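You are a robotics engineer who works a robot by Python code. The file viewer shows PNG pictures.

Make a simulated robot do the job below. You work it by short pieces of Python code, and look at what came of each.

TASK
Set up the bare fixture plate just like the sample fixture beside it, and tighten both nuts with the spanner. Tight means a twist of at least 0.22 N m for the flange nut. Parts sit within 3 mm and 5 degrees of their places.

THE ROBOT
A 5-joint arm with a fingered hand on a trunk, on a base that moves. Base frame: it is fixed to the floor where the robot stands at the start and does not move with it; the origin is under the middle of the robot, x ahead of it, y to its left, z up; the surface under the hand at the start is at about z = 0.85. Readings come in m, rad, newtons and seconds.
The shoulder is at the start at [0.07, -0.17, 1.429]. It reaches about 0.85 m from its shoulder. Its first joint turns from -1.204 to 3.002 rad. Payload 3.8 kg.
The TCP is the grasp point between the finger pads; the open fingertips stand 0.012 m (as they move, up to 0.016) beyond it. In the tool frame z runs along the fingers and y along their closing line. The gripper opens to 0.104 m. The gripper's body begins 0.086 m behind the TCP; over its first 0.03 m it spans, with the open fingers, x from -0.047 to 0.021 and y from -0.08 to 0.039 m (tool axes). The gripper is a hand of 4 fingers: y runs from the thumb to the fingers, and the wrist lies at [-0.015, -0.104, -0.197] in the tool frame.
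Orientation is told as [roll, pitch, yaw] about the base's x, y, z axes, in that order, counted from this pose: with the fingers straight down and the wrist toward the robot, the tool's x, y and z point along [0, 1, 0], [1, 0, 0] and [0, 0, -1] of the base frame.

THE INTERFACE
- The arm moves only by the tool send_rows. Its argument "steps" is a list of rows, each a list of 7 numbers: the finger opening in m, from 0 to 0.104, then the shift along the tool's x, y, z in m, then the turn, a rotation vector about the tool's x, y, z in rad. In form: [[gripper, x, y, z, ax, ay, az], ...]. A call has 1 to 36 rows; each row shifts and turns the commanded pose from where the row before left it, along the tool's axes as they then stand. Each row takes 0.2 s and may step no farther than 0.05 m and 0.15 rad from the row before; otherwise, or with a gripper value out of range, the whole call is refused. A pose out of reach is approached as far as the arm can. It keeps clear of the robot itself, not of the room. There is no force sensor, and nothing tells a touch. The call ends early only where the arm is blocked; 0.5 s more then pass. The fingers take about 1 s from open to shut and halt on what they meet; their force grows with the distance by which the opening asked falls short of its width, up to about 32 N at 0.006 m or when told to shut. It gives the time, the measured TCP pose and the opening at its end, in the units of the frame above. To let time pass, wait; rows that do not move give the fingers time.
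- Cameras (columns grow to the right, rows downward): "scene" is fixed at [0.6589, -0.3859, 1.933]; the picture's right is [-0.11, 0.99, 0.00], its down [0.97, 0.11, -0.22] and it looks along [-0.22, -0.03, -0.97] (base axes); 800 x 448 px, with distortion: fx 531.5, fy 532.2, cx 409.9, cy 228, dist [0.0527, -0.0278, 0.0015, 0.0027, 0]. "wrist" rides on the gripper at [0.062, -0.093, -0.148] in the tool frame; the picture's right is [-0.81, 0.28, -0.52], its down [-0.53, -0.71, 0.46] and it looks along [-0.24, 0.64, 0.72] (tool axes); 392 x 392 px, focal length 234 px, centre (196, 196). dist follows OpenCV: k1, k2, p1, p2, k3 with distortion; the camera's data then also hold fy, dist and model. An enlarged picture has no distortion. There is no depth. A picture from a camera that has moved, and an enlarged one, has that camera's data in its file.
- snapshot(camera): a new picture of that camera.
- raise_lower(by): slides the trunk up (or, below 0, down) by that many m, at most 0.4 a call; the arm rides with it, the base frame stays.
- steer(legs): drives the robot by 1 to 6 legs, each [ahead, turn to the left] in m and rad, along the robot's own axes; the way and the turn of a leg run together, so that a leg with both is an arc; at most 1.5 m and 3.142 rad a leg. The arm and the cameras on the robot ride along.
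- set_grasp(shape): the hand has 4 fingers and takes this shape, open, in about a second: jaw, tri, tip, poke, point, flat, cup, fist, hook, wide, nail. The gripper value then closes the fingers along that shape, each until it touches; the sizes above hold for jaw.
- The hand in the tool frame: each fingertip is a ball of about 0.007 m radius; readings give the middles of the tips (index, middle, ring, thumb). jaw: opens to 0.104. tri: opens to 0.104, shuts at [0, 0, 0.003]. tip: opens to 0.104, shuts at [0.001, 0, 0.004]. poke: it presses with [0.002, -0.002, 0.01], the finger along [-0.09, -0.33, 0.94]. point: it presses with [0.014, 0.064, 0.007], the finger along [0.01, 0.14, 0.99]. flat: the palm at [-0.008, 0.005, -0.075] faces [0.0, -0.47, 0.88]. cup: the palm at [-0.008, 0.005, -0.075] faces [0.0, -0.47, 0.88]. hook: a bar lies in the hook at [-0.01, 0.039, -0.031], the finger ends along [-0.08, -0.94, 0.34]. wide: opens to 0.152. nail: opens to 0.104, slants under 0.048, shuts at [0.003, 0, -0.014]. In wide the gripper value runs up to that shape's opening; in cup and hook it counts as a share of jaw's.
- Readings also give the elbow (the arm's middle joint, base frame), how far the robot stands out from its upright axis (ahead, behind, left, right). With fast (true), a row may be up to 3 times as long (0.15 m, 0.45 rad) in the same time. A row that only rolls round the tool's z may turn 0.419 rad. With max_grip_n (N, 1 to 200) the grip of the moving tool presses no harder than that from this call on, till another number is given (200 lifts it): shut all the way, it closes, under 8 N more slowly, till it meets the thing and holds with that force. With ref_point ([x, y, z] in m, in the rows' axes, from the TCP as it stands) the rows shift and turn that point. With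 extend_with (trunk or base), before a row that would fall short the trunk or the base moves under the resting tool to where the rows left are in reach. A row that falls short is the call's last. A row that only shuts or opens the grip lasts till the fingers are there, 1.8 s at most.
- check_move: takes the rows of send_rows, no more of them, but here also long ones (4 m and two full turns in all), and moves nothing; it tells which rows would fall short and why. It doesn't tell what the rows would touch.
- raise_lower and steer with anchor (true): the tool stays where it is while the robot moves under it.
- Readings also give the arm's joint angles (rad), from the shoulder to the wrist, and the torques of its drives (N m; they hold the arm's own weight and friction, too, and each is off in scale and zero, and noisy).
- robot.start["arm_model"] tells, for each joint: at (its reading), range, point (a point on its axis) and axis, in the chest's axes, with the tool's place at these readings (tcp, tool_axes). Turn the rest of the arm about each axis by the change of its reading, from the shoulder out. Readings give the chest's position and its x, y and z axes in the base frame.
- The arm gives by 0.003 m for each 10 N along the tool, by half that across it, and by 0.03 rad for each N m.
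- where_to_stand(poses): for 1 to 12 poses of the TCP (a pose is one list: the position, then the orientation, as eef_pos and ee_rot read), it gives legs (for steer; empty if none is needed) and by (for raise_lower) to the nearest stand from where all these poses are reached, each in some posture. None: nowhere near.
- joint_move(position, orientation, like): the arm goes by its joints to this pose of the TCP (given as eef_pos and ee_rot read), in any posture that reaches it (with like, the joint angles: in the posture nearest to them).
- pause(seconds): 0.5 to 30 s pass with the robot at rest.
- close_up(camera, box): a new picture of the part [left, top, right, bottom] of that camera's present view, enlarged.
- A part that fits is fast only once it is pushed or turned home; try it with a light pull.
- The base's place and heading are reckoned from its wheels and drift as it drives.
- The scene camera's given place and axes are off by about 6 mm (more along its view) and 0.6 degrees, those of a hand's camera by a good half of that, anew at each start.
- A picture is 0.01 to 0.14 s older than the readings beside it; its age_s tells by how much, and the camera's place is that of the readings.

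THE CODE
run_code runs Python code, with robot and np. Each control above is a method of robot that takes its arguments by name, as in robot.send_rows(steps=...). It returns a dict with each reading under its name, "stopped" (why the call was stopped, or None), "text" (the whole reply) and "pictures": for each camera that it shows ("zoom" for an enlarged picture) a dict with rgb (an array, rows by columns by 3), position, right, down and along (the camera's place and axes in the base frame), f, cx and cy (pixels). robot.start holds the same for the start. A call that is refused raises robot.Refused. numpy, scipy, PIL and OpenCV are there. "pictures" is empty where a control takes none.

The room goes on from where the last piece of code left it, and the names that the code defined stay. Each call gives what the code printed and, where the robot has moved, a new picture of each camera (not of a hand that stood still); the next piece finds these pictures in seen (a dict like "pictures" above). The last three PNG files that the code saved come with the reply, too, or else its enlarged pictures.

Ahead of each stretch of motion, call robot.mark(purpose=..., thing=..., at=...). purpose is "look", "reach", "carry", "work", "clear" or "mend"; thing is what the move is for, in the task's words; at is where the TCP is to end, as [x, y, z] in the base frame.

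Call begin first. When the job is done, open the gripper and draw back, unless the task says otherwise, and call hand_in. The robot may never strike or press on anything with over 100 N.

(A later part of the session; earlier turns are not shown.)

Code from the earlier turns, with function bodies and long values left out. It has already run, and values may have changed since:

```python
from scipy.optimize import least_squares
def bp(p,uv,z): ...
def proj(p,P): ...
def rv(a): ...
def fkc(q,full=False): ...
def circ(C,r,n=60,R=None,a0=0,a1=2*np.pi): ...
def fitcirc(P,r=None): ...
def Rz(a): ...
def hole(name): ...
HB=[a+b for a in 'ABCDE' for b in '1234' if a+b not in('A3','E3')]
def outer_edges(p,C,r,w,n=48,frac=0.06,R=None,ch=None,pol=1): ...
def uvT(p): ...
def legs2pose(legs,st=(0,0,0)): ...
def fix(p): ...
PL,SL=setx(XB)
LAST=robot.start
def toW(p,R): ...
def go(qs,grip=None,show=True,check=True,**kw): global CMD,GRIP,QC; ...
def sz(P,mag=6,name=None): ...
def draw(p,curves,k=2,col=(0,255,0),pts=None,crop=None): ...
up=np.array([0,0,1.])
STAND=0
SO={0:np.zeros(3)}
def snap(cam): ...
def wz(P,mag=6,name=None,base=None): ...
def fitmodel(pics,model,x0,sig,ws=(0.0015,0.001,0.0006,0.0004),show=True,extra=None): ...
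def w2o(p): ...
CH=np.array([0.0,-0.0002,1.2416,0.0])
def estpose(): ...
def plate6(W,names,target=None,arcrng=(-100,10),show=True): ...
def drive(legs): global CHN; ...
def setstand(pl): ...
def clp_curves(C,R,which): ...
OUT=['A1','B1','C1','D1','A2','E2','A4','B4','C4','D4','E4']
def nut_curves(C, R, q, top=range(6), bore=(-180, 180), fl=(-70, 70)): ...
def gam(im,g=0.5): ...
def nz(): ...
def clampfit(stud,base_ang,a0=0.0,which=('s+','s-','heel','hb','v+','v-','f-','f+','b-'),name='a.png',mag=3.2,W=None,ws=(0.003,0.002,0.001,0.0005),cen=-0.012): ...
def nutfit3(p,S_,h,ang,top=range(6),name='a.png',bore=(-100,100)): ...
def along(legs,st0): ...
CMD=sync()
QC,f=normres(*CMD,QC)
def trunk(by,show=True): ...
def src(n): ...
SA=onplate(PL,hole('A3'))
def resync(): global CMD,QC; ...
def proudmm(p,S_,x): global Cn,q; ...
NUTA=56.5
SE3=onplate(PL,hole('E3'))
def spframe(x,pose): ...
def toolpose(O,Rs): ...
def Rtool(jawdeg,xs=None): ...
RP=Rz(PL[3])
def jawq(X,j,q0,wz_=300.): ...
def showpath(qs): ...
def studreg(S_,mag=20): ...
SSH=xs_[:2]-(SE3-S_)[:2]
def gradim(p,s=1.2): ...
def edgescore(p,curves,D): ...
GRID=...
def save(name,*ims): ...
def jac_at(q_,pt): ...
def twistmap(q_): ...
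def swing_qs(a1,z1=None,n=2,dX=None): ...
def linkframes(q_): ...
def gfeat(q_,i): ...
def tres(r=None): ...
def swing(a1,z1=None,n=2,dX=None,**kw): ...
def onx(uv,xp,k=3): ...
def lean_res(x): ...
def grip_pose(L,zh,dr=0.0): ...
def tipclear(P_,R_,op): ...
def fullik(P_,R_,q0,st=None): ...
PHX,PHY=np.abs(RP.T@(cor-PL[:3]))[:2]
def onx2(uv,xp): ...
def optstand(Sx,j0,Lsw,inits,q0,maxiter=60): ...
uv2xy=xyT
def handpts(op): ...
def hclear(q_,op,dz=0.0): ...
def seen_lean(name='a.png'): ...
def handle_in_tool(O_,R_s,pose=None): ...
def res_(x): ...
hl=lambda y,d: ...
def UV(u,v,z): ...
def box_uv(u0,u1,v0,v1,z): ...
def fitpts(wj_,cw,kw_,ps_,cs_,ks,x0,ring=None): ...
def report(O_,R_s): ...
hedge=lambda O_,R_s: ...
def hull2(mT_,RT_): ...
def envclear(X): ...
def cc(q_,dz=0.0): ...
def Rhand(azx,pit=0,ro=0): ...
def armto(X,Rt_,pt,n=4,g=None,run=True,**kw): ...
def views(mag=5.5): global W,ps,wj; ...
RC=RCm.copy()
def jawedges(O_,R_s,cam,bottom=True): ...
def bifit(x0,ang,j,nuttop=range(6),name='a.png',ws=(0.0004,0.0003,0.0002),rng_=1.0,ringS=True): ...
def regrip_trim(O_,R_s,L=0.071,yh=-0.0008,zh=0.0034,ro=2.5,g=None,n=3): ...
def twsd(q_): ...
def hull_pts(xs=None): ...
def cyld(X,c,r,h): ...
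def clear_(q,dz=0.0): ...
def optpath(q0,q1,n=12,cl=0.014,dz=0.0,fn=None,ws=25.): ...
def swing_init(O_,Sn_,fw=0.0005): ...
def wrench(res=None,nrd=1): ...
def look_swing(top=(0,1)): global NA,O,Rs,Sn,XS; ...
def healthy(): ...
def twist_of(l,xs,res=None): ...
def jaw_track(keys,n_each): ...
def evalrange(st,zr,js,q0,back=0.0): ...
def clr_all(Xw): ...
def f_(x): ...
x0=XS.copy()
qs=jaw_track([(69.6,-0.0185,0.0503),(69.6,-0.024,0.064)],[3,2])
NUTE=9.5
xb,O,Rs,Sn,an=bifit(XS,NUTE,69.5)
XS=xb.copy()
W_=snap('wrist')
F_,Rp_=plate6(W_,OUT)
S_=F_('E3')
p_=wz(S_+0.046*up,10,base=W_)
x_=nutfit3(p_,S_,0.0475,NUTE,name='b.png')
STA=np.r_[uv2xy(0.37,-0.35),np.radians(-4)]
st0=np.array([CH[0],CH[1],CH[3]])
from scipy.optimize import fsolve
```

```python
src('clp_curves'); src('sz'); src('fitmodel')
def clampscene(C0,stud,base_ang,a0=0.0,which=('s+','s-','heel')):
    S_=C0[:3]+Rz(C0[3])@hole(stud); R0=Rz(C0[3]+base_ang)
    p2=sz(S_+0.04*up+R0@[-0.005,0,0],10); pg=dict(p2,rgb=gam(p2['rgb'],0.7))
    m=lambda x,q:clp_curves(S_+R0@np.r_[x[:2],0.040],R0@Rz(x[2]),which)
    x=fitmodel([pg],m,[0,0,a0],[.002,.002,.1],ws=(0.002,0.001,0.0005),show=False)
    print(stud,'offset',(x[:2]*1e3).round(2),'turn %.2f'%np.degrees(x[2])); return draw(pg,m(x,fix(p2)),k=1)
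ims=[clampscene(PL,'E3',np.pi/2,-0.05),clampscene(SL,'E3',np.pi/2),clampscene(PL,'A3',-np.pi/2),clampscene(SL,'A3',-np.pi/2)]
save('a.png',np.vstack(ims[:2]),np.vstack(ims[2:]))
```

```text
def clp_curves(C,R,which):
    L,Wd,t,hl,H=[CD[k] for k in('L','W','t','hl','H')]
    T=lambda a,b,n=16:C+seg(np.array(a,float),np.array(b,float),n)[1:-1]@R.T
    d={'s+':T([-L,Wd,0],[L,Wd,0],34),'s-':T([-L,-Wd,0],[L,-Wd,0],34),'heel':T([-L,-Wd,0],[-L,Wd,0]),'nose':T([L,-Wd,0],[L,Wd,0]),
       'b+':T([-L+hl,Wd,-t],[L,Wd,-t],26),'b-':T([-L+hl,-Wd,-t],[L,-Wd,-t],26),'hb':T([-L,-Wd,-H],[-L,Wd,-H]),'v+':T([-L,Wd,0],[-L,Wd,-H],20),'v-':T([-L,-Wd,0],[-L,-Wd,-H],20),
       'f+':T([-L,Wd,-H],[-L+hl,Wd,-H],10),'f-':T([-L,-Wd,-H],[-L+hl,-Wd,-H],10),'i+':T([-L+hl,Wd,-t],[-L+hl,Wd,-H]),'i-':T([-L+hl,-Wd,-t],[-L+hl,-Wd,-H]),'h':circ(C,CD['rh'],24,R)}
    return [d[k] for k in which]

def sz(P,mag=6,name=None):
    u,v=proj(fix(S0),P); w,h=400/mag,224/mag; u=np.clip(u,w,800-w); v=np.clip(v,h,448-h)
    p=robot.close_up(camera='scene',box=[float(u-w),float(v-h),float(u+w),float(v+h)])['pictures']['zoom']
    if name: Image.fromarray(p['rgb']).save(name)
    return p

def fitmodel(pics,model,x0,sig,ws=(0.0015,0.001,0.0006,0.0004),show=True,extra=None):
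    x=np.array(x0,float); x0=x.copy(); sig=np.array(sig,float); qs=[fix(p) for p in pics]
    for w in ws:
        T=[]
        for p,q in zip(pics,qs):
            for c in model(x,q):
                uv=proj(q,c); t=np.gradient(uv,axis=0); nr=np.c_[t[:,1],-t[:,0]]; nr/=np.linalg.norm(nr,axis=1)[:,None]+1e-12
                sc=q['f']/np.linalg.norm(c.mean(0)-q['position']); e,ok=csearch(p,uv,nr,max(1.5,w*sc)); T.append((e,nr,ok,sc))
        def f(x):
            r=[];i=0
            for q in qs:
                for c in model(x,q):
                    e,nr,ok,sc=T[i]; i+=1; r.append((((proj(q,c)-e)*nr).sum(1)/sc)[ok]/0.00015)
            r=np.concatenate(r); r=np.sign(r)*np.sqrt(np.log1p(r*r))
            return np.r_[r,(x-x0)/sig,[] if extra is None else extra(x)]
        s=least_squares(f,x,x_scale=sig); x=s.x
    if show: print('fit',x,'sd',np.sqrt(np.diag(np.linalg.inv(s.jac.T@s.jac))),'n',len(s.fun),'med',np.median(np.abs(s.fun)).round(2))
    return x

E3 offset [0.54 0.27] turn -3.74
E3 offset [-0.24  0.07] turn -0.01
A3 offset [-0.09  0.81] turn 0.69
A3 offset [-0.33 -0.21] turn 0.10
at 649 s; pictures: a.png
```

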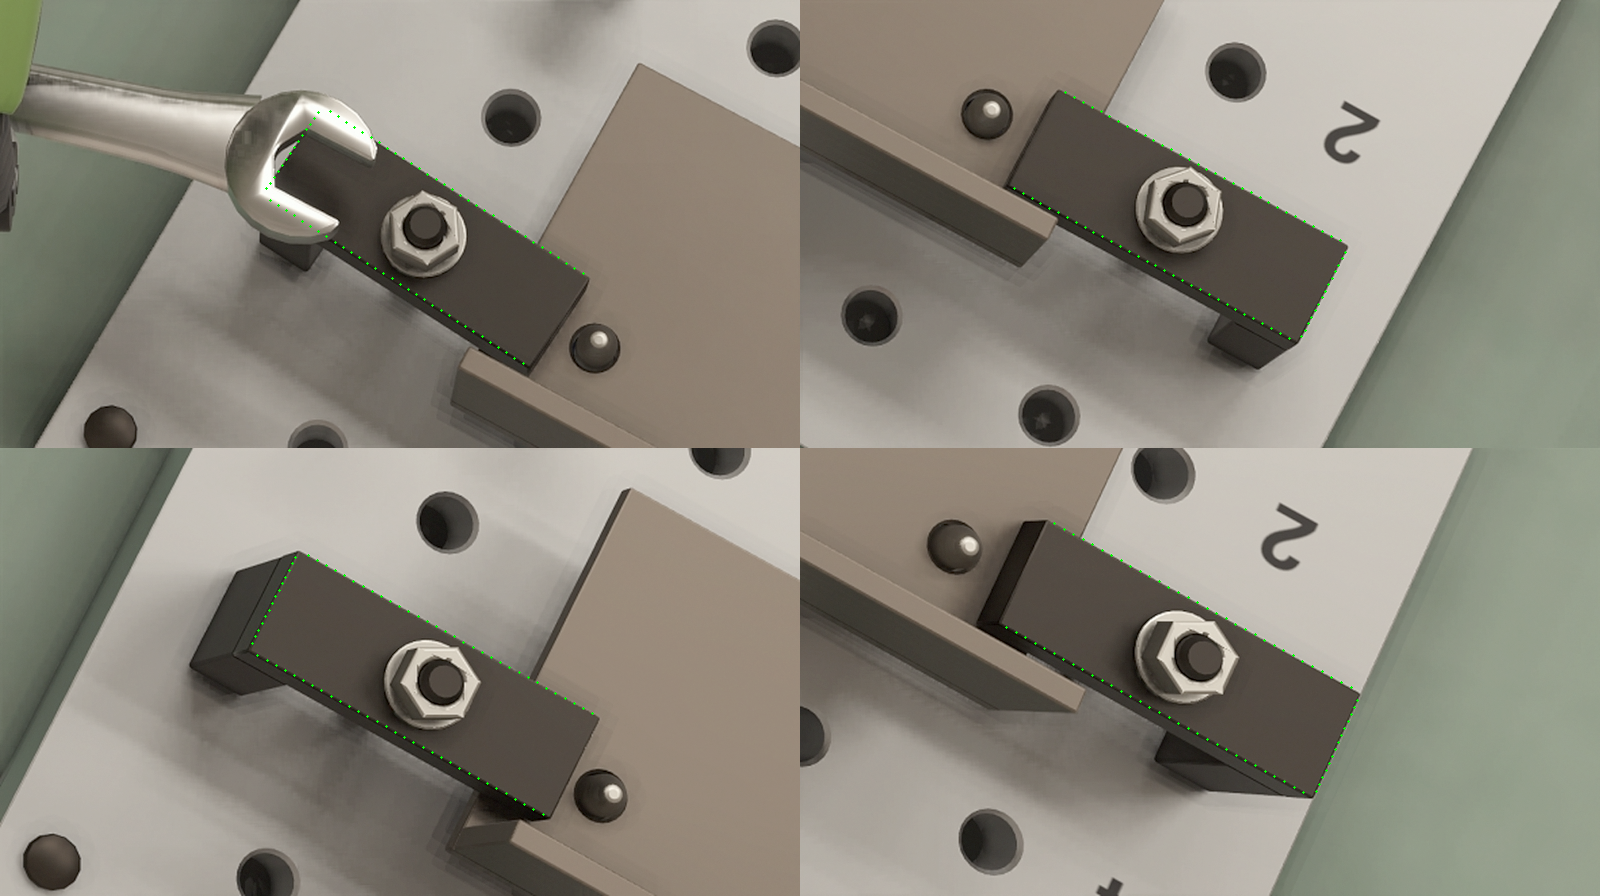

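```python
sol=fsolve(lambda x:legs2pose([[x[0],x[1]],[0.3,x[2]]],st0)-STA,[0.65,0.5,-1.6]); lg=[[round(float(sol[0]),4),round(float(sol[1]),4)],[0.3,round(float(sol[2]),4)]]
print(lg,along(lg,st0)[:,0].max(),along(lg,st0)[:,1].min())
Rw=Rtool(356.5); Pw=SA+0.0477*up-Rw@XS[:3]
robot.mark(purpose='carry',thing='spanner to the nut on A3',at=[float(a) for a in Pw.round(3)])
r=trunk(0.046); print(LAST['chest position'],CH)
r=drive(lg); resync(); print(LAST['chest position'],CH,LAST['opening'])
```

```text
[[0.6117, 0.732], [0.3, -1.8396]] -0.1345776903803685 0.3634484151613699
t 649.9 stop None pos [ 0.3957 -0.4542  0.979 ] rpy [-0.23 -2.12 -5.21] open 0.0077 err mm [ 1.3 -0.4 -0.9] deg [-0.    0.18 -0.06] tq [-0.21  8.98  3.48 -0.26  0.12]
[-0.1176, -0.4551, 1.479] [-0.1414 -0.4375  1.478   1.0378]
t 657.9 stop None pos [ 0.3541 -0.1389  0.9792] rpy [ -0.11  -2.23 -68.67] open 0.0092 err mm [ 0.   0.5 -0.7] deg [ 0.1  -0.07 -0.05] tq [-0.22  9.02  3.49 -0.12  0.1 ]
[0.1159, 0.348, 1.478] [ 0.1293  0.3472  1.478  -0.0698] 0.0092
at 658 s; pictures: scene, wrist
```

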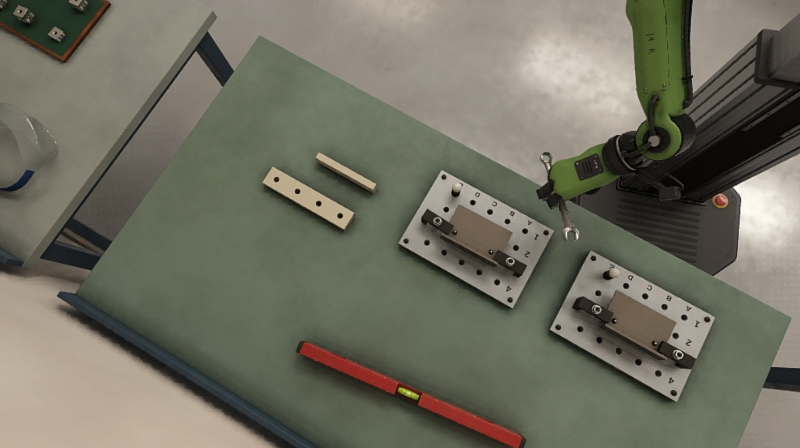

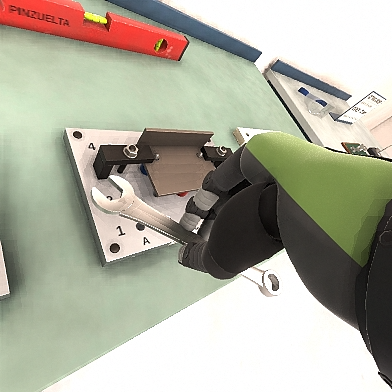

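```python
STUD='A3'
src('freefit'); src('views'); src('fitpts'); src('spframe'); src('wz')
W_=snap('wrist'); p_=wz(PL[:3]+RP@[-0.02,0.06,0],2.5,base=W_); q0_=fix(p_)
cs=[circ(PL[:3]+RP@hole(h),0.00615,16,np.eye(3)) for h in OUT]
pr=sz(toW(*CMD)[0],4); P_,R_=estpose(); O_,R_s=spframe(XS,(P_,R_))
save('a.png',draw(p_,cs,k=2),draw(pr,jawedges(O_,R_s,fix(pr)['position'])+[circ(O_+R_s@RC,0.00734,30,R_s)],k=1))
```

```text
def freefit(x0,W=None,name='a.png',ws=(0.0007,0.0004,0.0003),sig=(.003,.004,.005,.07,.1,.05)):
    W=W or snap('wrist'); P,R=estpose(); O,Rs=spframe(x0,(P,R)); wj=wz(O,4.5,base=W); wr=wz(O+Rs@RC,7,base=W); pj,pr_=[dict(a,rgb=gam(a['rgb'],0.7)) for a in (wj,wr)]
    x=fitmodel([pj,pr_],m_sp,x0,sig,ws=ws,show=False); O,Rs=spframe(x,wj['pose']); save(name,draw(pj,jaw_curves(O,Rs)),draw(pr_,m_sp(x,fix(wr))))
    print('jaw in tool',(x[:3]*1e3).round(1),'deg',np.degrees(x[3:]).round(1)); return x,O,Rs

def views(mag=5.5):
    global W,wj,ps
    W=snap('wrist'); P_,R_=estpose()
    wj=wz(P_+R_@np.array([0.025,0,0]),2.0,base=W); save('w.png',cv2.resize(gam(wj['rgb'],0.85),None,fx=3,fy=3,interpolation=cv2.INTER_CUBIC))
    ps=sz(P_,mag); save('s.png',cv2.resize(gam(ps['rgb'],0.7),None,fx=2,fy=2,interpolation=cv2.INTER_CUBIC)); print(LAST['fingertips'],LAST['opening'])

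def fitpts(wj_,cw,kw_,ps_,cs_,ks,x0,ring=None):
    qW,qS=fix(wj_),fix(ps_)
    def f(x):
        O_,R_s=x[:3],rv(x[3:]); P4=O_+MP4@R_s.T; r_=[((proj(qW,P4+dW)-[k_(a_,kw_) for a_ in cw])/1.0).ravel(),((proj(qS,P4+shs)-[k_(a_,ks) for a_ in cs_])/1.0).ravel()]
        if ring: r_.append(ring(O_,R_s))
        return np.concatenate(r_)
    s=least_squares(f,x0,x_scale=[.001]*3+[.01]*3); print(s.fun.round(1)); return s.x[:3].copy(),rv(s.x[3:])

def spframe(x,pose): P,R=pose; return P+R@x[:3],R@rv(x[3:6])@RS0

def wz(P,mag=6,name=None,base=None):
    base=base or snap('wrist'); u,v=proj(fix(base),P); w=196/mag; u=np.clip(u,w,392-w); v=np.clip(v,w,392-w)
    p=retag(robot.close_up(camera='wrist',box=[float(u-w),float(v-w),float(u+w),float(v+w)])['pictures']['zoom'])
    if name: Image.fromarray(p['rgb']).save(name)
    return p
at 658 s; pictures: a.png
```

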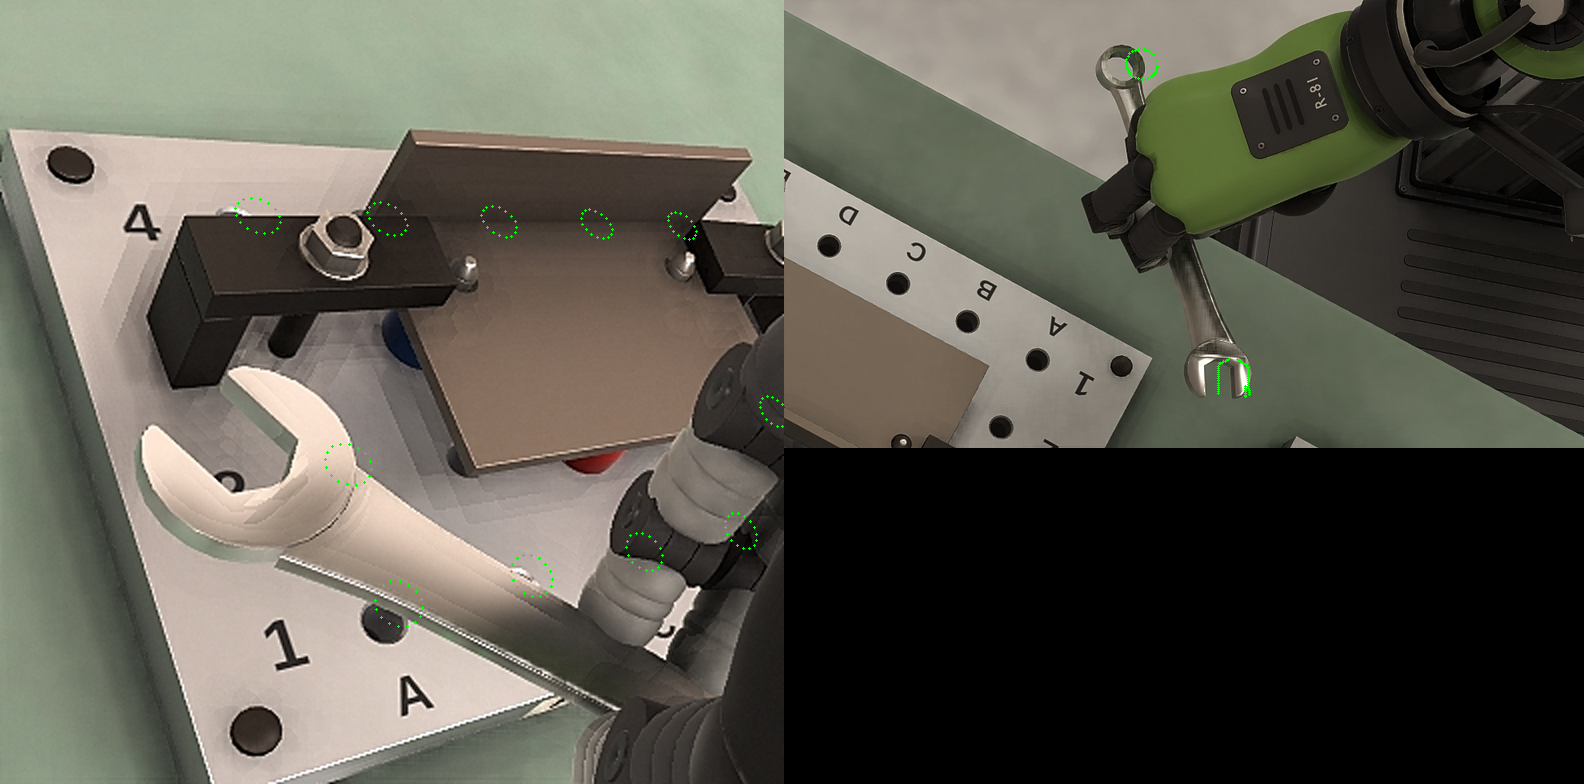

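```python
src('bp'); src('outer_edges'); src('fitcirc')
print(HB if len(str(HB))<600 else list(HB), hole('A1'), hole('A4'), PHY)
# corner screws in the scene picture
CS={}
ims=[]
for nm,g_ in (('cA4',(0.052,0.107)),('cA1',(-0.092,0.107)),('cE4',(0.052,-0.107)),('cE1',(-0.092,-0.107))):
    C=PL[:3]+RP@np.r_[g_,0]; ps_=sz(C,12); ims.append(draw(ps_,[circ(C,0.005,16,np.eye(3))],k=1,crop=(200,24,600,424)))
pw=[wz(PL[:3]+RP@np.r_[g_,0],7,base=W_) for g_ in ((0.052,0.107),(-0.092,0.107))]
save('a.png',np.vstack(ims[:2]),np.vstack(ims[2:]),np.vstack([draw(a,[],k=1) for a in pw]))
```

```text
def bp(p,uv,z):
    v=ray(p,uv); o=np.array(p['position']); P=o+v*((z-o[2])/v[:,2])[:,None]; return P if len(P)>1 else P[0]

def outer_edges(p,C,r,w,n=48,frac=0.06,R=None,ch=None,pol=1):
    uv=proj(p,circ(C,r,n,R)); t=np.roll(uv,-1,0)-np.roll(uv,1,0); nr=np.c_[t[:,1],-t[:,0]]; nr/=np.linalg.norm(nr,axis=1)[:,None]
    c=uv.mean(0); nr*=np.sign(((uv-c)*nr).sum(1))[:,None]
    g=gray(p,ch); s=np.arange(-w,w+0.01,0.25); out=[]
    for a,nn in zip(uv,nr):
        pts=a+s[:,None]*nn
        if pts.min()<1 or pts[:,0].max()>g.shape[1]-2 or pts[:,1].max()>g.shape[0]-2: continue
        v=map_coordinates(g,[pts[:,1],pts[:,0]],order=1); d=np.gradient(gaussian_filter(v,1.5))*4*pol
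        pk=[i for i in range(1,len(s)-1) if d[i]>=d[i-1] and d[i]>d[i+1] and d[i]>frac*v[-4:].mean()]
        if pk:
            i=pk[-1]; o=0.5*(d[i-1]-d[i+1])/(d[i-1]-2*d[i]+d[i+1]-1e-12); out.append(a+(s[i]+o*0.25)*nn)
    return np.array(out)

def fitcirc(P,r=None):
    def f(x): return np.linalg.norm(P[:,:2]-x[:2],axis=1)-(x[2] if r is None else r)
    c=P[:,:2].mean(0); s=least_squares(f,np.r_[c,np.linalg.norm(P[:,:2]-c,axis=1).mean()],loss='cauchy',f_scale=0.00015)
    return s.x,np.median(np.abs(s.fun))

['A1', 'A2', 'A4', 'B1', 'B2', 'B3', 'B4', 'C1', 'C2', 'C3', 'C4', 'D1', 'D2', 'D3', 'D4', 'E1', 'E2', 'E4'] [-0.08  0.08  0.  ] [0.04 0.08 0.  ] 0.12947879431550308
at 658 s; pictures: a.png
```

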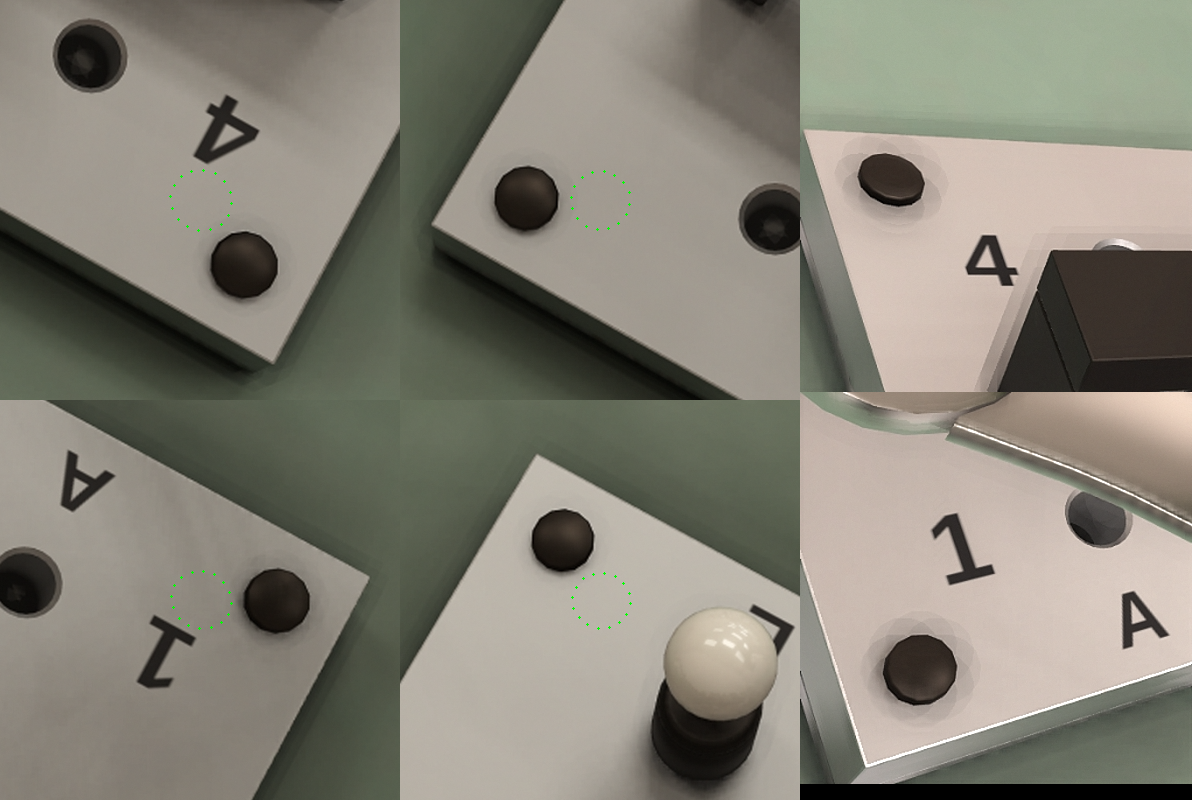

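```python
def discfit(p,C,r,z,ws=(0.003,0.0012,0.0007),free=False):
    q_=fix(p); sc=q_['f']/np.linalg.norm(C-q_['position'])
    for w in ws:
        e=outer_edges(q_,C,r,max(2,w*sc),frac=0.1); x,res=fitcirc(bp(q_,e,z),None if free else r); C=np.r_[x[:2],z]
    return C,x[2],res,len(e)
off=[]
for h in ('A1','A4','E4','A2','E2'):
    C=PL[:3]+RP@hole(h); C2,r_,res,n_=discfit(sz(C,14),C,0.00615,PL[2],ws=(0.002,0.001,0.0007),free=True); print(h,((RP.T@(C2-PL[:3])-hole(h))*1e3).round(2),round(r_*1e3,2),res,n_)
for nm,g_ in (('cA4',(0.058,0.118)),('cA1',(-0.098,0.118)),('cE4',(0.058,-0.118)),('cE1',(-0.098,-0.118))):
    C=PL[:3]+RP@np.r_[g_,0.0005]; C2,r_,res,n_=discfit(sz(C,14),C,0.0055,C[2],free=True); CS[nm]=RP.T@(C2-PL[:3]); print(nm,(CS[nm]*1e3).round(2),round(r_*1e3,2),res,n_)
```

```text
A1 [0.12 0.04 0.  ] 6.17 1.2017616305137584e-05 48
A4 [0.05 0.03 0.  ] 6.16 1.3531751579354094e-05 48
E4 [0.02 0.02 0.  ] 6.15 1.5196153813645287e-05 48
A2 [0.06 0.02 0.  ] 6.16 1.5929168961710972e-05 48
E2 [0.09 0.04 0.  ] 6.15 1.842847620060718e-05 48
cA4 [ 58.02 118.07   0.5 ] 5.5 6.727518231602328e-05 48
cA1 [-97.99 118.06   0.5 ] 5.56 7.92974481243023e-05 48
cE4 [  58.02 -118.      0.5 ] 5.5 6.071905814835146e-05 48
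cE1 [ -97.91 -118.03    0.5 ] 5.57 9.300268288436799e-05 48
at 658 s; pictures: 5088_zoom.png, 5089_zoom.png, 5090_zoom.png
```

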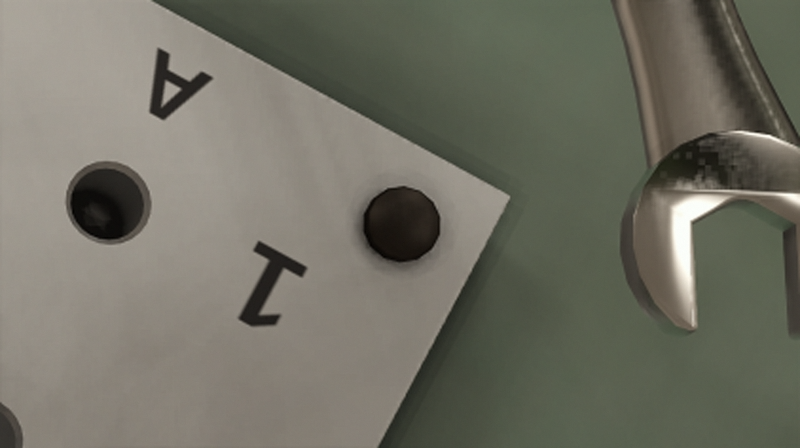

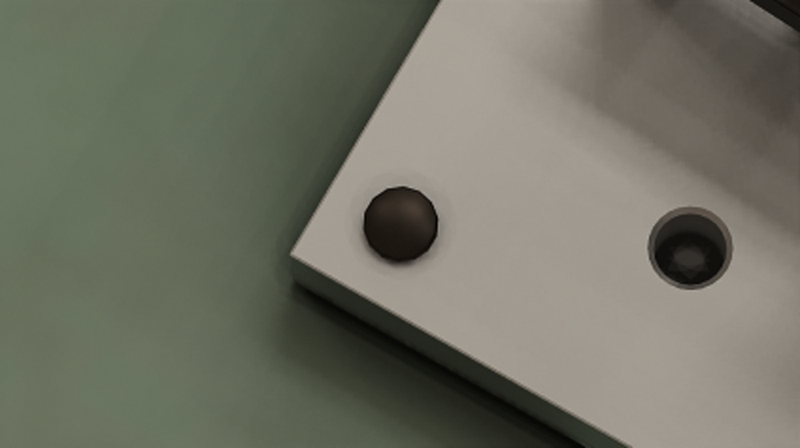

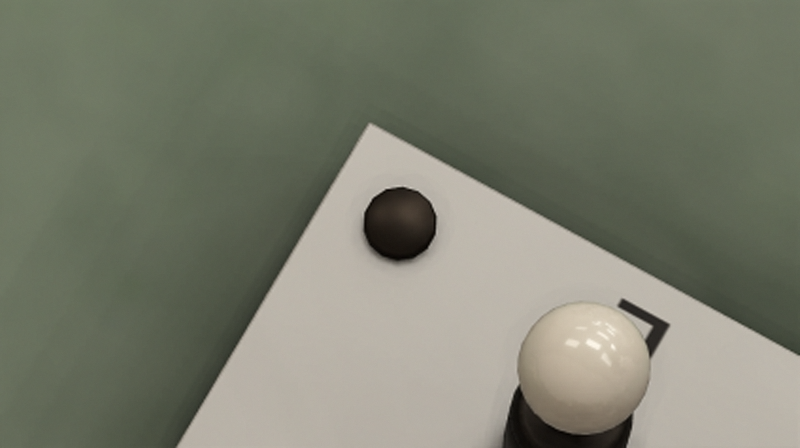

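```python
CS={'cA4':np.array([0.058,0.118,0.0005]),'cA1':np.array([-0.098,0.118,0.0005]),'cE4':np.array([0.058,-0.118,0.0005]),'cE1':np.array([-0.098,-0.118,0.0005])}
plate6_old=plate6
def plate6(W,names,target=None,arcrng=(-100,10),show=True,w0=0.003):
    q0=fix(W); pl=np.r_[w2o(PL[:3]),PL[3]-SO[STAND][2]]; rays=[]; o=q0['position']
    for h in list(names)+list(CS):
        v_=CS[h] if h in CS else hole(h); rad=0.0056 if h in CS else 0.00615; C=pl[:3]+Rz(pl[3])@v_; uv=proj(q0,C)
        if uv.min()<10 or uv.max()>382: continue
        q=fix(wz(C,5,base=W)); sc=q['f']/np.linalg.norm(C-o); z_=C[2]
        try:
            for w in (w0,0.0012,0.0007):
                e=outer_edges(q,C,rad,max(2,w*sc),frac=0.15 if h in CS else 0.03); x,res=fitcirc(bp(q,e,z_),rad); C=np.r_[x[:2],z_]
        except Exception: continue
        if res<(0.00022 if h in CS else 0.0001) and len(e)>(44 if h in CS else 26): rays.append((h,(C-o)/np.linalg.norm(C-o),v_))
    def T(x,v): return pl[:3]+x[:3]+np.array(v)@(rv(x[3:])@Rz(pl[3])).T
    sg=np.array([.003,.003,.0008,.0012,.0012,.002])*[w0/.003,w0/.003,1,1,1,(w0/.003)**2]
    def f(x): return np.concatenate([np.cross(v,T(x,v_)-o)/(0.00013 if h in CS else 0.00008) for h,v,v_ in rays]+[x/sg])
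    s=least_squares(f,np.zeros(6),x_scale=0.001,loss='soft_l1')
    if show: print('plate6 mm/mrad',(s.x*1e3).round(2),[a[0] for a in rays],'rms',s.fun[:3*len(rays)].std().round(2))
    x=s.x; return (lambda v:T(x,hole(v) if isinstance(v,str) else v)),rv(x[3:])@Rz(pl[3])
# coarse from hand-picked pixels of the 2x picture
pts_=bp(q0_,np.array([[71,165],[256,731],[385,622]])/2,PL[2]); mod=np.array([CS['cA4'],CS['cA1'],hole('A1')])
s=least_squares(lambda x:((x[:2]+(mod@Rz(x[2]).T)[:,:2])-pts_[:,:2]).ravel(),[PL[0],PL[1],PL[3]]); print((s.x-[PL[0],PL[1],PL[3]]).round(4),(s.fun*1e3).round(2))
setstand(np.r_[s.x[:2],PL[2],s.x[2]])
for i in range(3):
    F_,Rp_=plate6(snap('wrist'),['A1'],w0=0.004); setstand(np.r_[F_('C3'),np.arctan2(Rp_[1,0],Rp_[0,0])])
print(CH,uvT(CH),np.degrees(CH[3]))
W_=snap('wrist'); p_=wz(PL[:3]+RP@[-0.02,0.06,0],2.5,base=W_)
cs=[circ(PL[:3]+RP@hole(h),0.00615,16,np.eye(3)) for h in OUT]+[circ(PL[:3]+RP@c_,0.0055,16,np.eye(3)) for c_ in CS.values()]+[circ(S+0.0508*up,0.003,12,np.eye(3)) for S in (SA,SE3)]
pr=sz(toW(*CMD)[0],4); P_,R_=estpose(); O_,R_s=spframe(XS,(P_,R_))
save('a.png',draw(p_,cs,k=2),draw(pr,jawedges(O_,R_s,fix(pr)['position'])+[circ(O_+R_s@RC,0.00734,30,R_s)],k=2,crop=(200,0,600,448)))
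```

```text
[-0.      0.0065  0.0111] [-0.6   0.11  0.09  0.12  0.51 -0.22]
plate6 mm/mrad [ 0.22  0.47  0.47  0.16 -0.26  2.08] ['A1', 'cA4', 'cA1'] rms 0.32
plate6 mm/mrad [ 0.14 -0.13  0.13  0.1  -0.1   1.01] ['A1', 'cA4', 'cA1'] rms 0.21
plate6 mm/mrad [ 0.01 -0.01  0.12  0.11 -0.15  0.12] ['A1', 'cA4', 'cA1'] rms 0.25
[ 0.138   0.3447  1.478  -0.0841] [ 0.3711 -0.3411] -4.818942656178788
at 658 s; pictures: a.png
```

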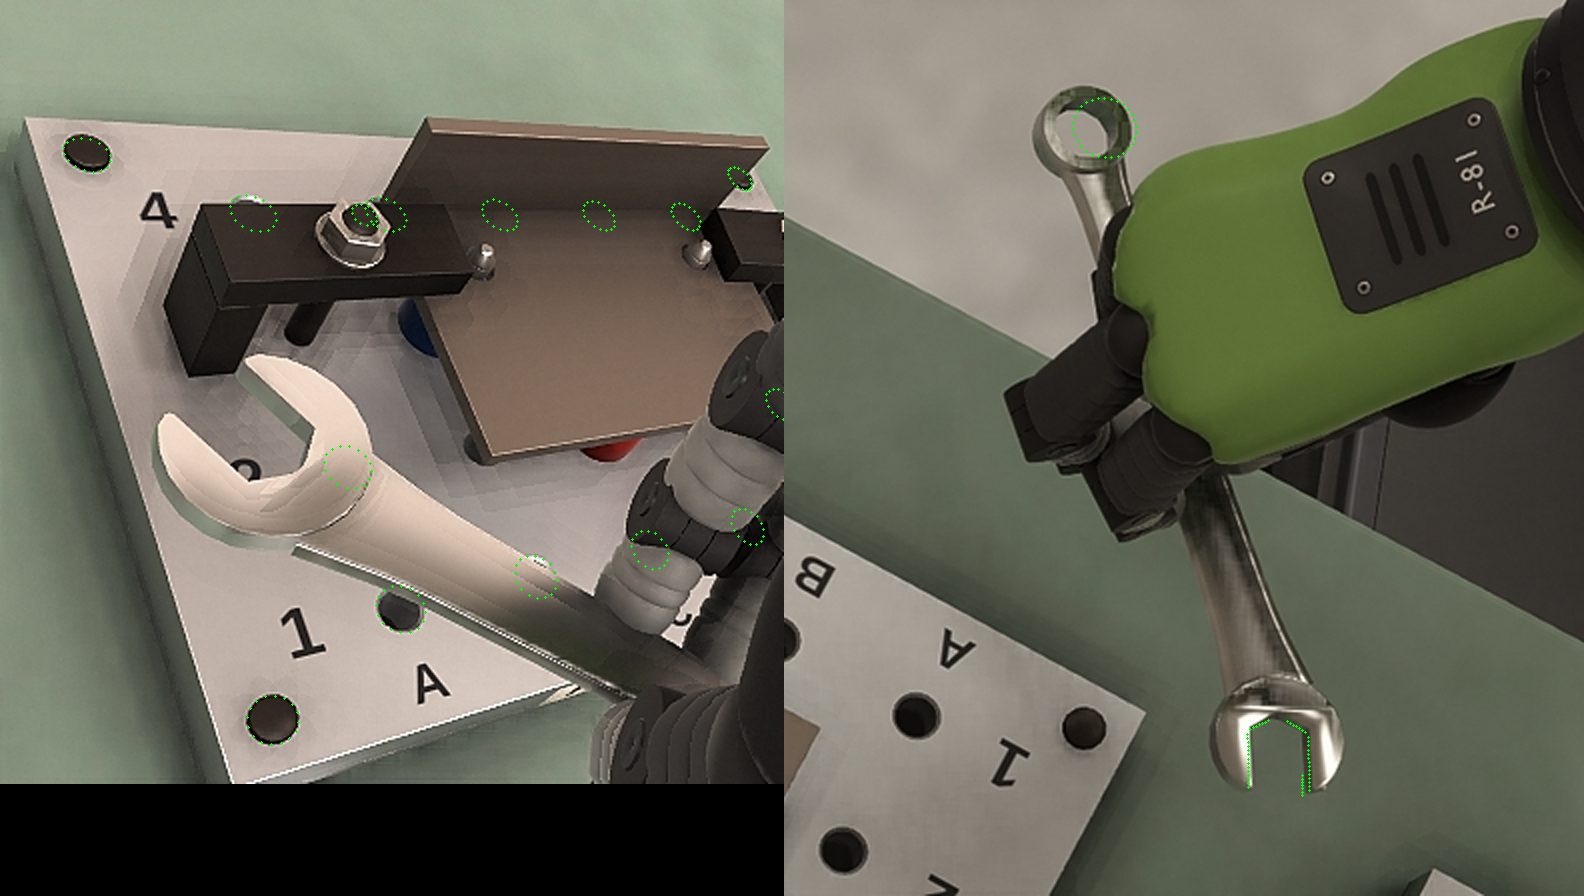

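```python
def handfit(x0,name='a.png',ws=(0.0006,0.0004,0.0002),sh=np.zeros(3)):
    W_=snap('wrist'); pose=estpose(); O_,R_=spframe(x0,pose)
    p_s=sz(O_+sh+0.003*R_[:,0],22); p_s=dict(p_s,rgb=gam(p_s['rgb'],0.9)); p_r=sz(O_+R_@RC+sh,22); p_r=dict(p_r,rgb=gam(p_r['rgb'],0.8))
    wj_=wz(O_,5,base=W_); wr_=wz(O_+R_@RC,7,base=W_); wj_,wr_=[dict(a,rgb=gam(a['rgb'],0.9)) for a in (wj_,wr_)]
    cw_,cs2=fix(wj_)['position'],fix(p_s)['position']-sh; D=GRID@R_.T
    sc=edgescore(wj_,jawedges(O_,R_,cw_),D)+edgescore(p_s,[c+sh for c in jawedges(O_,R_,cs2)],D); d1=D[(sc-((GRID/[.004,.002,.0015])**2).sum(1)*1.5).argmax()]
    G2=np.array([(d1@R_[:,0],b,c) for b in np.arange(-0.007,0.00701,0.00025) for c in np.arange(-0.005,0.00501,0.00025)]); D2=G2@R_.T; rg_=circ(O_+R_@RC,0.00734,30,R_)
    d2=D2[(edgescore(wr_,[rg_],D2)+edgescore(p_r,[rg_+sh],D2)-((G2[:,1:]/0.005)**2).sum(1)*0.5).argmax()]
    w_=np.cross(R_@RC,d2-d1)/(RC@RC); x1=toolpose(O_+d1,rv(w_)@R_); O1,R1=spframe(x1,pose)
    kinds={id(p_s['rgb']):'sj',id(p_r['rgb']):'sr',id(wj_['rgb']):'wj',id(wr_['rgb']):'wr'}
    def mm(x,q):
        Oo,Ro=spframe(x,pose); k=kinds[id(q['rgb'])]; d=sh if k[0]=='s' else 0
        if k[1]=='r': return [circ(Oo+Ro@RC,0.00734,30,Ro)+d]
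        cam=(cs2 if k[0]=='s' else cw_); return [c+d for c in jawedges(Oo,Ro,Oo+Ro@(R1.T@(cam-O1)))]
    x_=fitmodel([wj_,wr_,p_s,p_r],mm,x1,(.001,.001,.001,.03,.01,.01),ws=ws,show=False); O_,R_=spframe(x_,pose)
    print('in tool',(x_[:3]*1e3).round(1),np.degrees(x_[3:]).round(1)); handle_in_tool(O_,R_)
    save(name,draw(wj_,mm(x_,fix(wj_))),draw(p_s,mm(x_,fix(p_s)),crop=(196,20,604,412)),np.vstack([draw(wr_,mm(x_,fix(wr_)),k=1),draw(p_r,mm(x_,fix(p_r)),k=1,crop=(204,28,596,420))]))
    return x_
x0=XS.copy(); x0[5]-=np.radians(1.5); x0[1]-=0.0005
xh=handfit(x0)
p_n=sz(SA+0.048*up,22); p_n=dict(p_n,rgb=gam(p_n['rgb'],0.9))
ms=lambda x,q:nut_curves(SA+np.r_[x[:2],0.048],Rz(x[2]),q,range(6),bore=(-80,80),fl=None)
xs2=fitmodel([p_n],ms,[0,0,np.radians(NUTA)],[.0005,.0005,.05],ws=(0.0006,0.0004,0.0003),show=False); print('nut A3',(xs2[:2]*1e3).round(2),np.degrees(xs2[2]),'SSH',SSH)
save('b.png',draw(p_n,ms(xs2,fix(p_n)),k=1))
```

```text
in tool [71.2  0.3  2.4] [ 0.4 -1.6 -0.4]
handle (y,z) at index [0.7 3.2] thumb [0.8 3. ] middle [0.9 2.7] jaw x 71.2 roll 0.4
nut A3 [0.12 0.  ] 55.95989952203706 SSH [ 0.0001 -0.    ]
at 658 s; pictures: a.png, b.png
```

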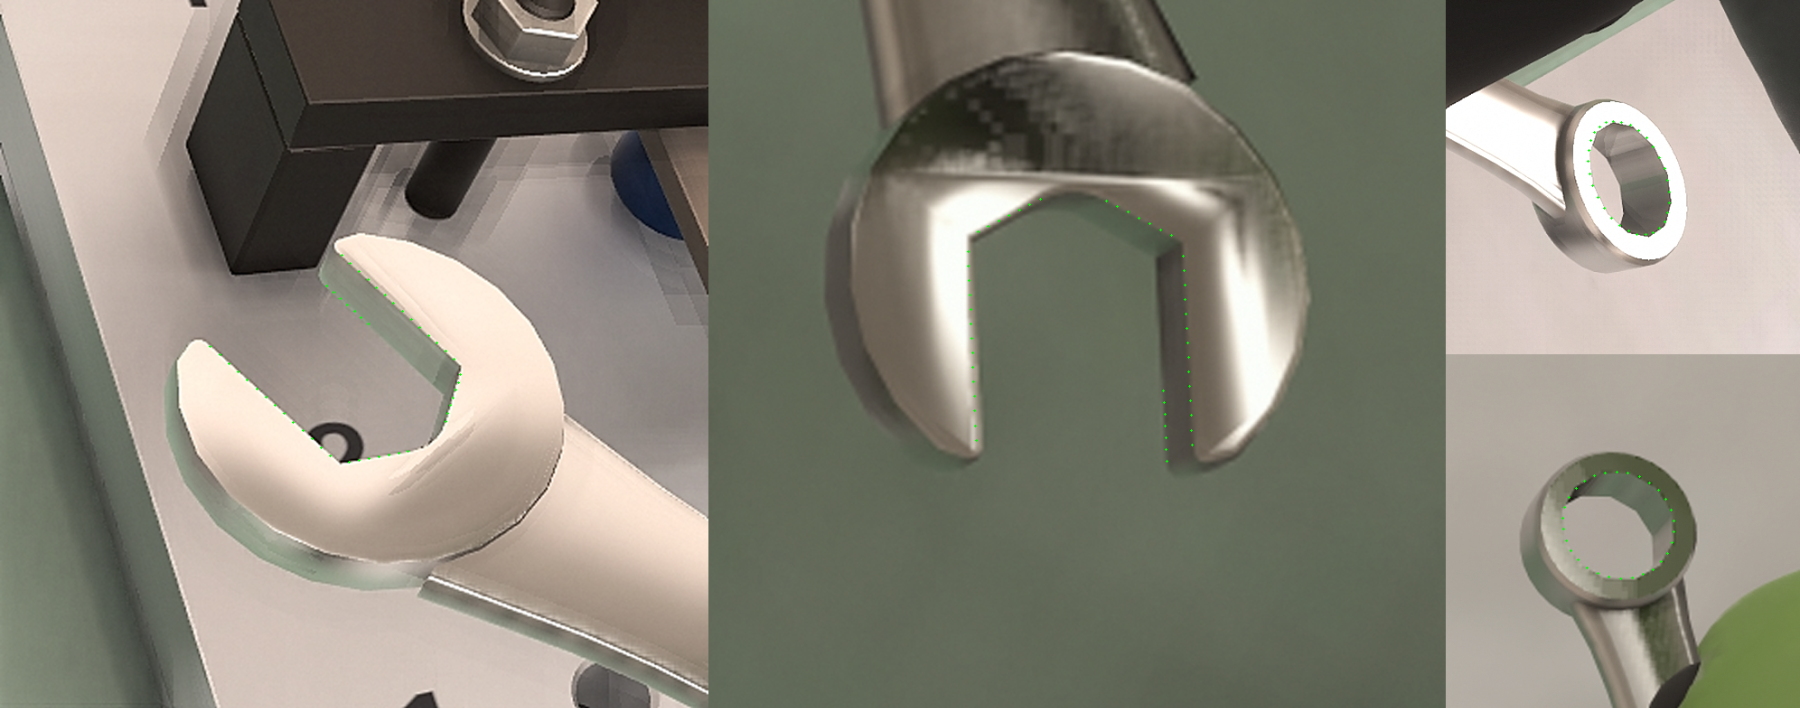

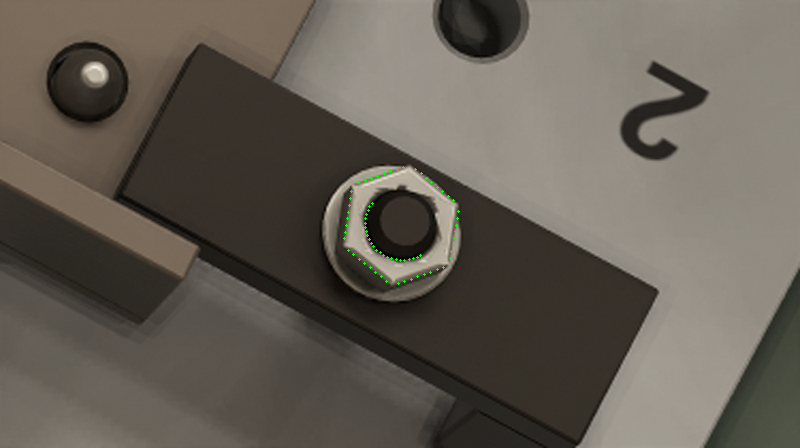

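```python
XS=xh.copy(); NUTA=56.0; JE=356.0
X1=SA+Rz(np.radians(JE))@[-0.019,0,0.0512]
q1,e_,d_=jawq(X1,JE,np.array([-0.33,0.77,1.45,-1.03,1.6])); print(q1.round(2),e_.round(1),d_.round(2),QC.round(2))
def fnA(q_):
    P_,R_=toW(*fkc(q_)); c=clr_all(P_+hull_pts()@R_.T); return np.array([c[k] for k in ('ownwall','ownflat','ownstudA','ownclA','ownpinB','smpball','smpclE')])
qs=optpath(QC,q1,n=10,cl=0.016,fn=fnA,ws=10.)
pf=showpath(qs)
for q_ in qs: print((fnA(q_)*1e3).round(0))
st=np.array([CH[0],CH[1],CH[3]])
E,Qs=evalrange(st,0.9175-CH[2],np.linspace(356,270,8),q1); print(E.round(1).T); print(Qs.round(2))
```

```text
[-0.45  0.81  1.55 -1.02  1.72] [-3.5  0.5  0. ] [-0.  0. -0.] [-0.75  0.98  2.   -1.19  1.84]
[ 0.4233 -0.1238  0.975 ] [-0.73  0.97  1.99 -1.19  1.84] [  0.  -2. -70.] {}
[ 0.4267 -0.1311  0.9706] [-0.71  0.95  1.95 -1.17  1.83] [  0.  -2. -71.] {}
[ 0.4302 -0.1415  0.964 ] [-0.68  0.93  1.9  -1.15  1.81] [  1.  -3. -72.] {}
[ 0.4334 -0.1539  0.9559] [-0.64  0.91  1.85 -1.13  1.8 ] [  1.  -3. -73.] {}
[ 0.4362 -0.1675  0.9471] [-0.6   0.88  1.78 -1.11  1.78] [  1.  -3. -75.] {}
[ 0.4389 -0.1808  0.9385] [-0.57  0.86  1.72 -1.08  1.76] [  1.  -3. -76.] {'studA': 28}
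[ 0.4422 -0.1928  0.9312] [-0.53  0.84  1.66 -1.06  1.75] [  1.  -4. -78.] {'studA': 16, 'clA': 20}
[ 0.4461 -0.2025  0.9258] [-0.49  0.83  1.61 -1.04  1.73] [  2.  -4. -79.] {'studA': 9, 'clA': 12}
[ 0.4499 -0.2093  0.9225] [-0.47  0.82  1.57 -1.03  1.72] [  2.  -4. -79.] {'wall': 27, 'studA': 5, 'clA': 8}
[ 0.4522 -0.2128  0.921 ] [-0.45  0.81  1.55 -1.02  1.72] [  2.  -4. -80.] {'wall': 23, 'studA': 4, 'clA': 6}
['-2:ok', '-1:ok', '0:ok', '1:ok', '2:ok'] (np.float64(0.015), np.float64(0.026))
[120.  93.  94.  87. 130. 109. 113.]
[111.  85.  85.  78. 121. 111. 111.]
[ 98.  74.  73.  67. 108. 116. 110.]
[ 84.  61.  58.  54.  93. 124. 112.]
[ 70.  50.  43.  42.  76. 134. 117.]
[ 56.  38.  28.  31.  61. 145. 123.]
[ 45.  29.  16.  20.  46. 155. 129.]
[ 35.  20.   9.  12.  35. 164. 135.]
[ 27.  14.   5.   8.  26. 170. 139.]
[ 23.  11.   4.   6.  22. 173. 141.]
[[-3.3 -1.9 -0.8  0.1  0.4  0.1 -1.  -2.6]
 [ 0.3  0.2  0.1 -0.  -0.1 -0.   0.5  1.6]
 [ 0.   0.   0.  -0.   0.   0.  -0.  -0. ]
 [ 0.   0.   0.   0.   0.   0.   0.   0. ]]
[[-0.37  0.77  1.51 -1.03  1.65]
 [-0.3   0.72  1.52 -1.23  1.75]
 [-0.22  0.66  1.51 -1.41  1.85]
 [-0.13  0.61  1.47 -1.56  1.97]
 [-0.04  0.56  1.4  -1.69  2.09]
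 [ 0.07  0.52  1.3  -1.8   2.23]
 [ 0.19  0.48  1.15 -1.86  2.38]
 [ 0.33  0.45  0.94 -1.89  2.54]]
at 658 s; pictures: scene, wrist
```

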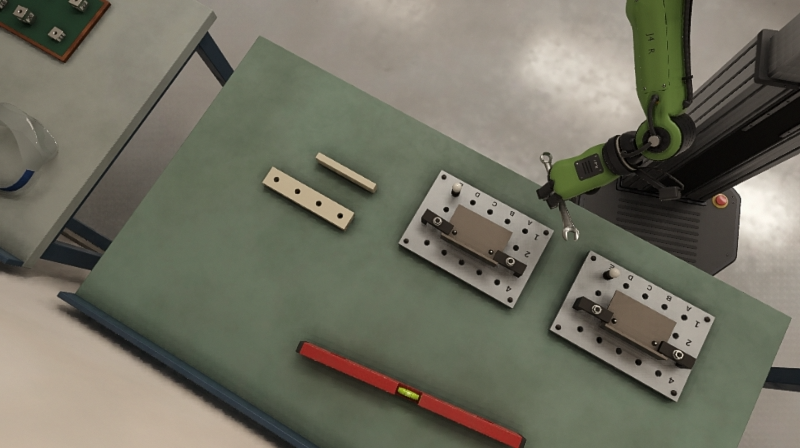

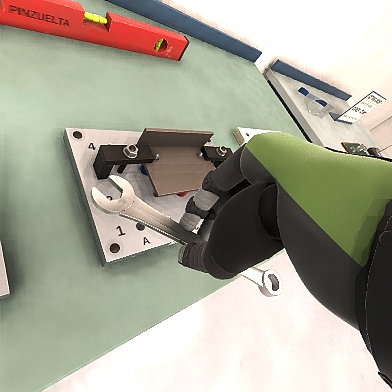

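```python
r=go(qs); resync(); print(tres().round(2),LAST['opening']); TRES0=tres().copy()
F_,Rp_=plate6(snap('wrist'),OUT)
xb,O,Rs,Sn,an=bifit(XS,NUTA,JE)
```

```text
t 660.3 stop None pos [ 0.3824 -0.2252  0.9201] rpy [  2.12  -3.84 -79.51] open 0.0089 err mm [ 0.3  0.2 -0.7] deg [ 0.03 -0.01  0.01] tq [ 1.87 10.83  3.17 -0.05  0.06]
[ 1.46  0.38  0.2  -0.06 -0.01] 0.0089
plate6 mm/mrad [ 0.55  0.99  0.5   0.11 -0.01  1.03] ['A1', 'B1', 'A2', 'cA1'] rms 0.21
nut side [ 0.04 -0.32] angle wrist 56.0 scene 55.7 | in tool [71.1 -0.9  0.8] [ 1.6  0.8 -1.4]
jaw rel (along,left,top) mm [-19.89   1.02  51.89] dir -2.9 tilt [ 3.3 -1.5]
handle (y,z) at index [0.5 4.2] thumb [0.8 4.3] middle [1.  4.4] jaw x 71.2 roll 1.6
at 660 s; pictures: scene, wrist, a.png
```

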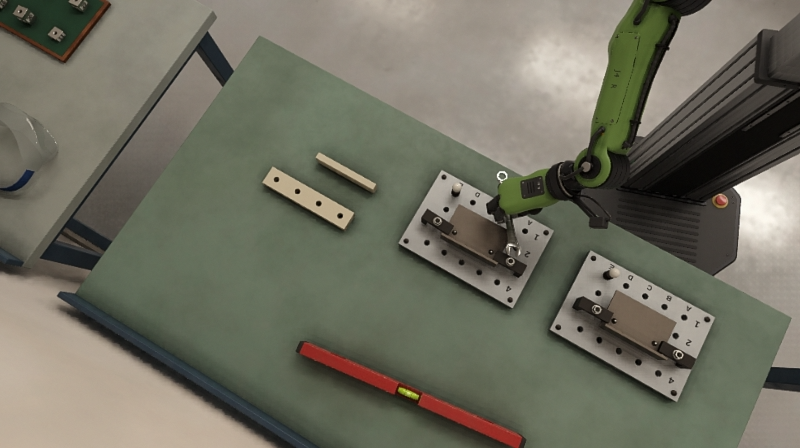

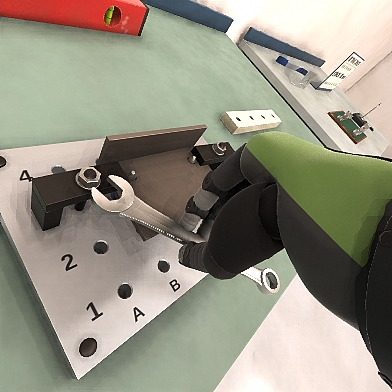

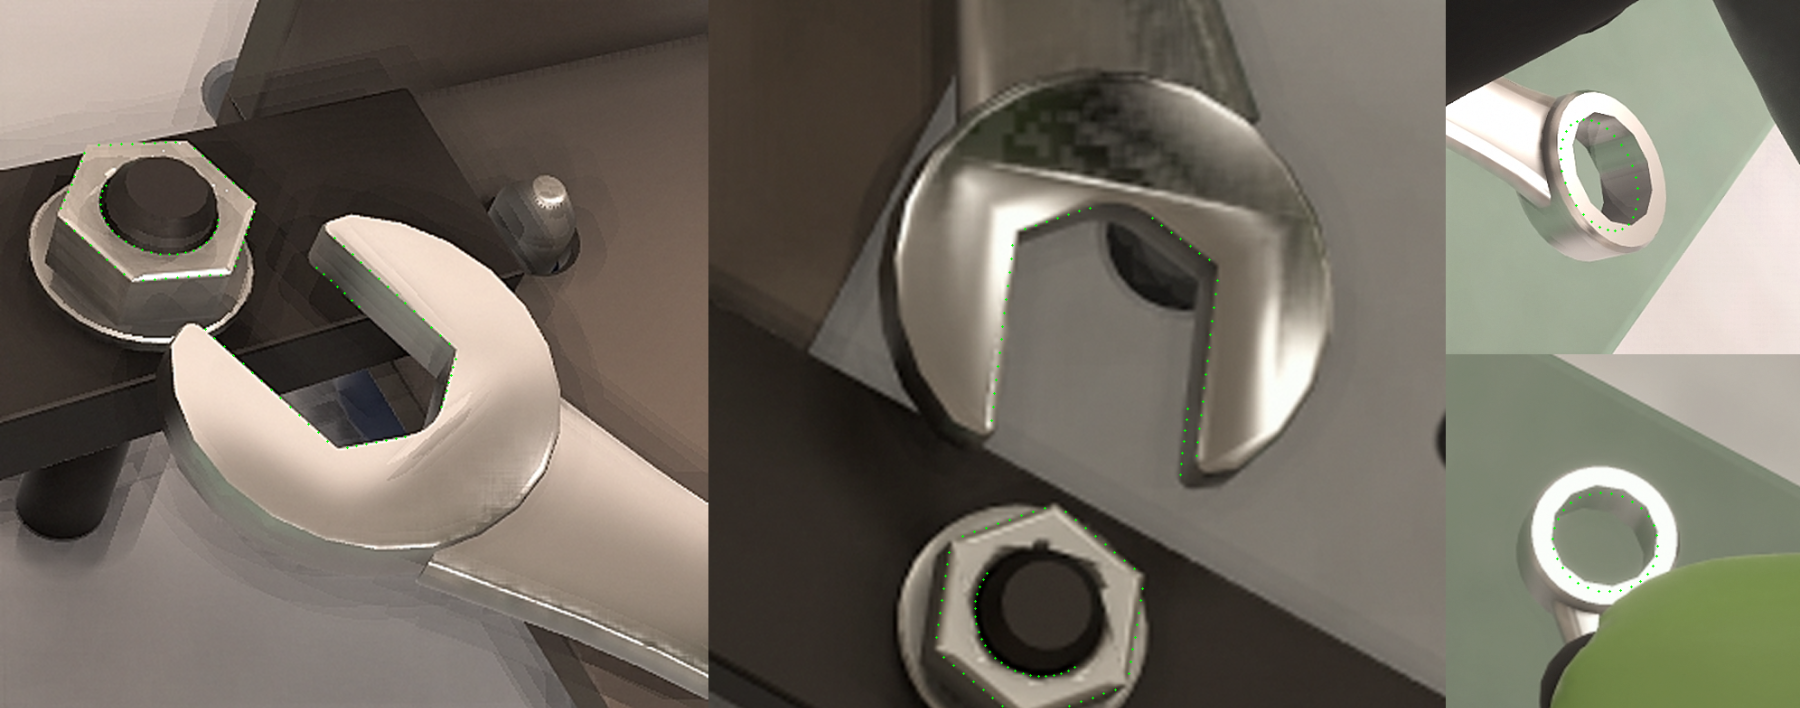

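```python
x0=xb.copy(); x0[4]=np.radians(-0.5); x0[5]=np.radians(-1.2)
xb,O,Rs,Sn,an=bifit(x0,NUTA,JE)
```

```text
nut side [ 0.04 -0.32] angle wrist 56.0 scene 55.8 | in tool [71.1 -0.9  0.8] [ 1.6 -0.1 -1.6]
jaw rel (along,left,top) mm [-19.96   1.    51.88] dir -2.7 tilt [ 2.4 -1.7]
handle (y,z) at index [0.8 3.2] thumb [1.1 3.2] middle [1.3 3.2] jaw x 71.1 roll 1.6
at 660 s; pictures: a.png
```

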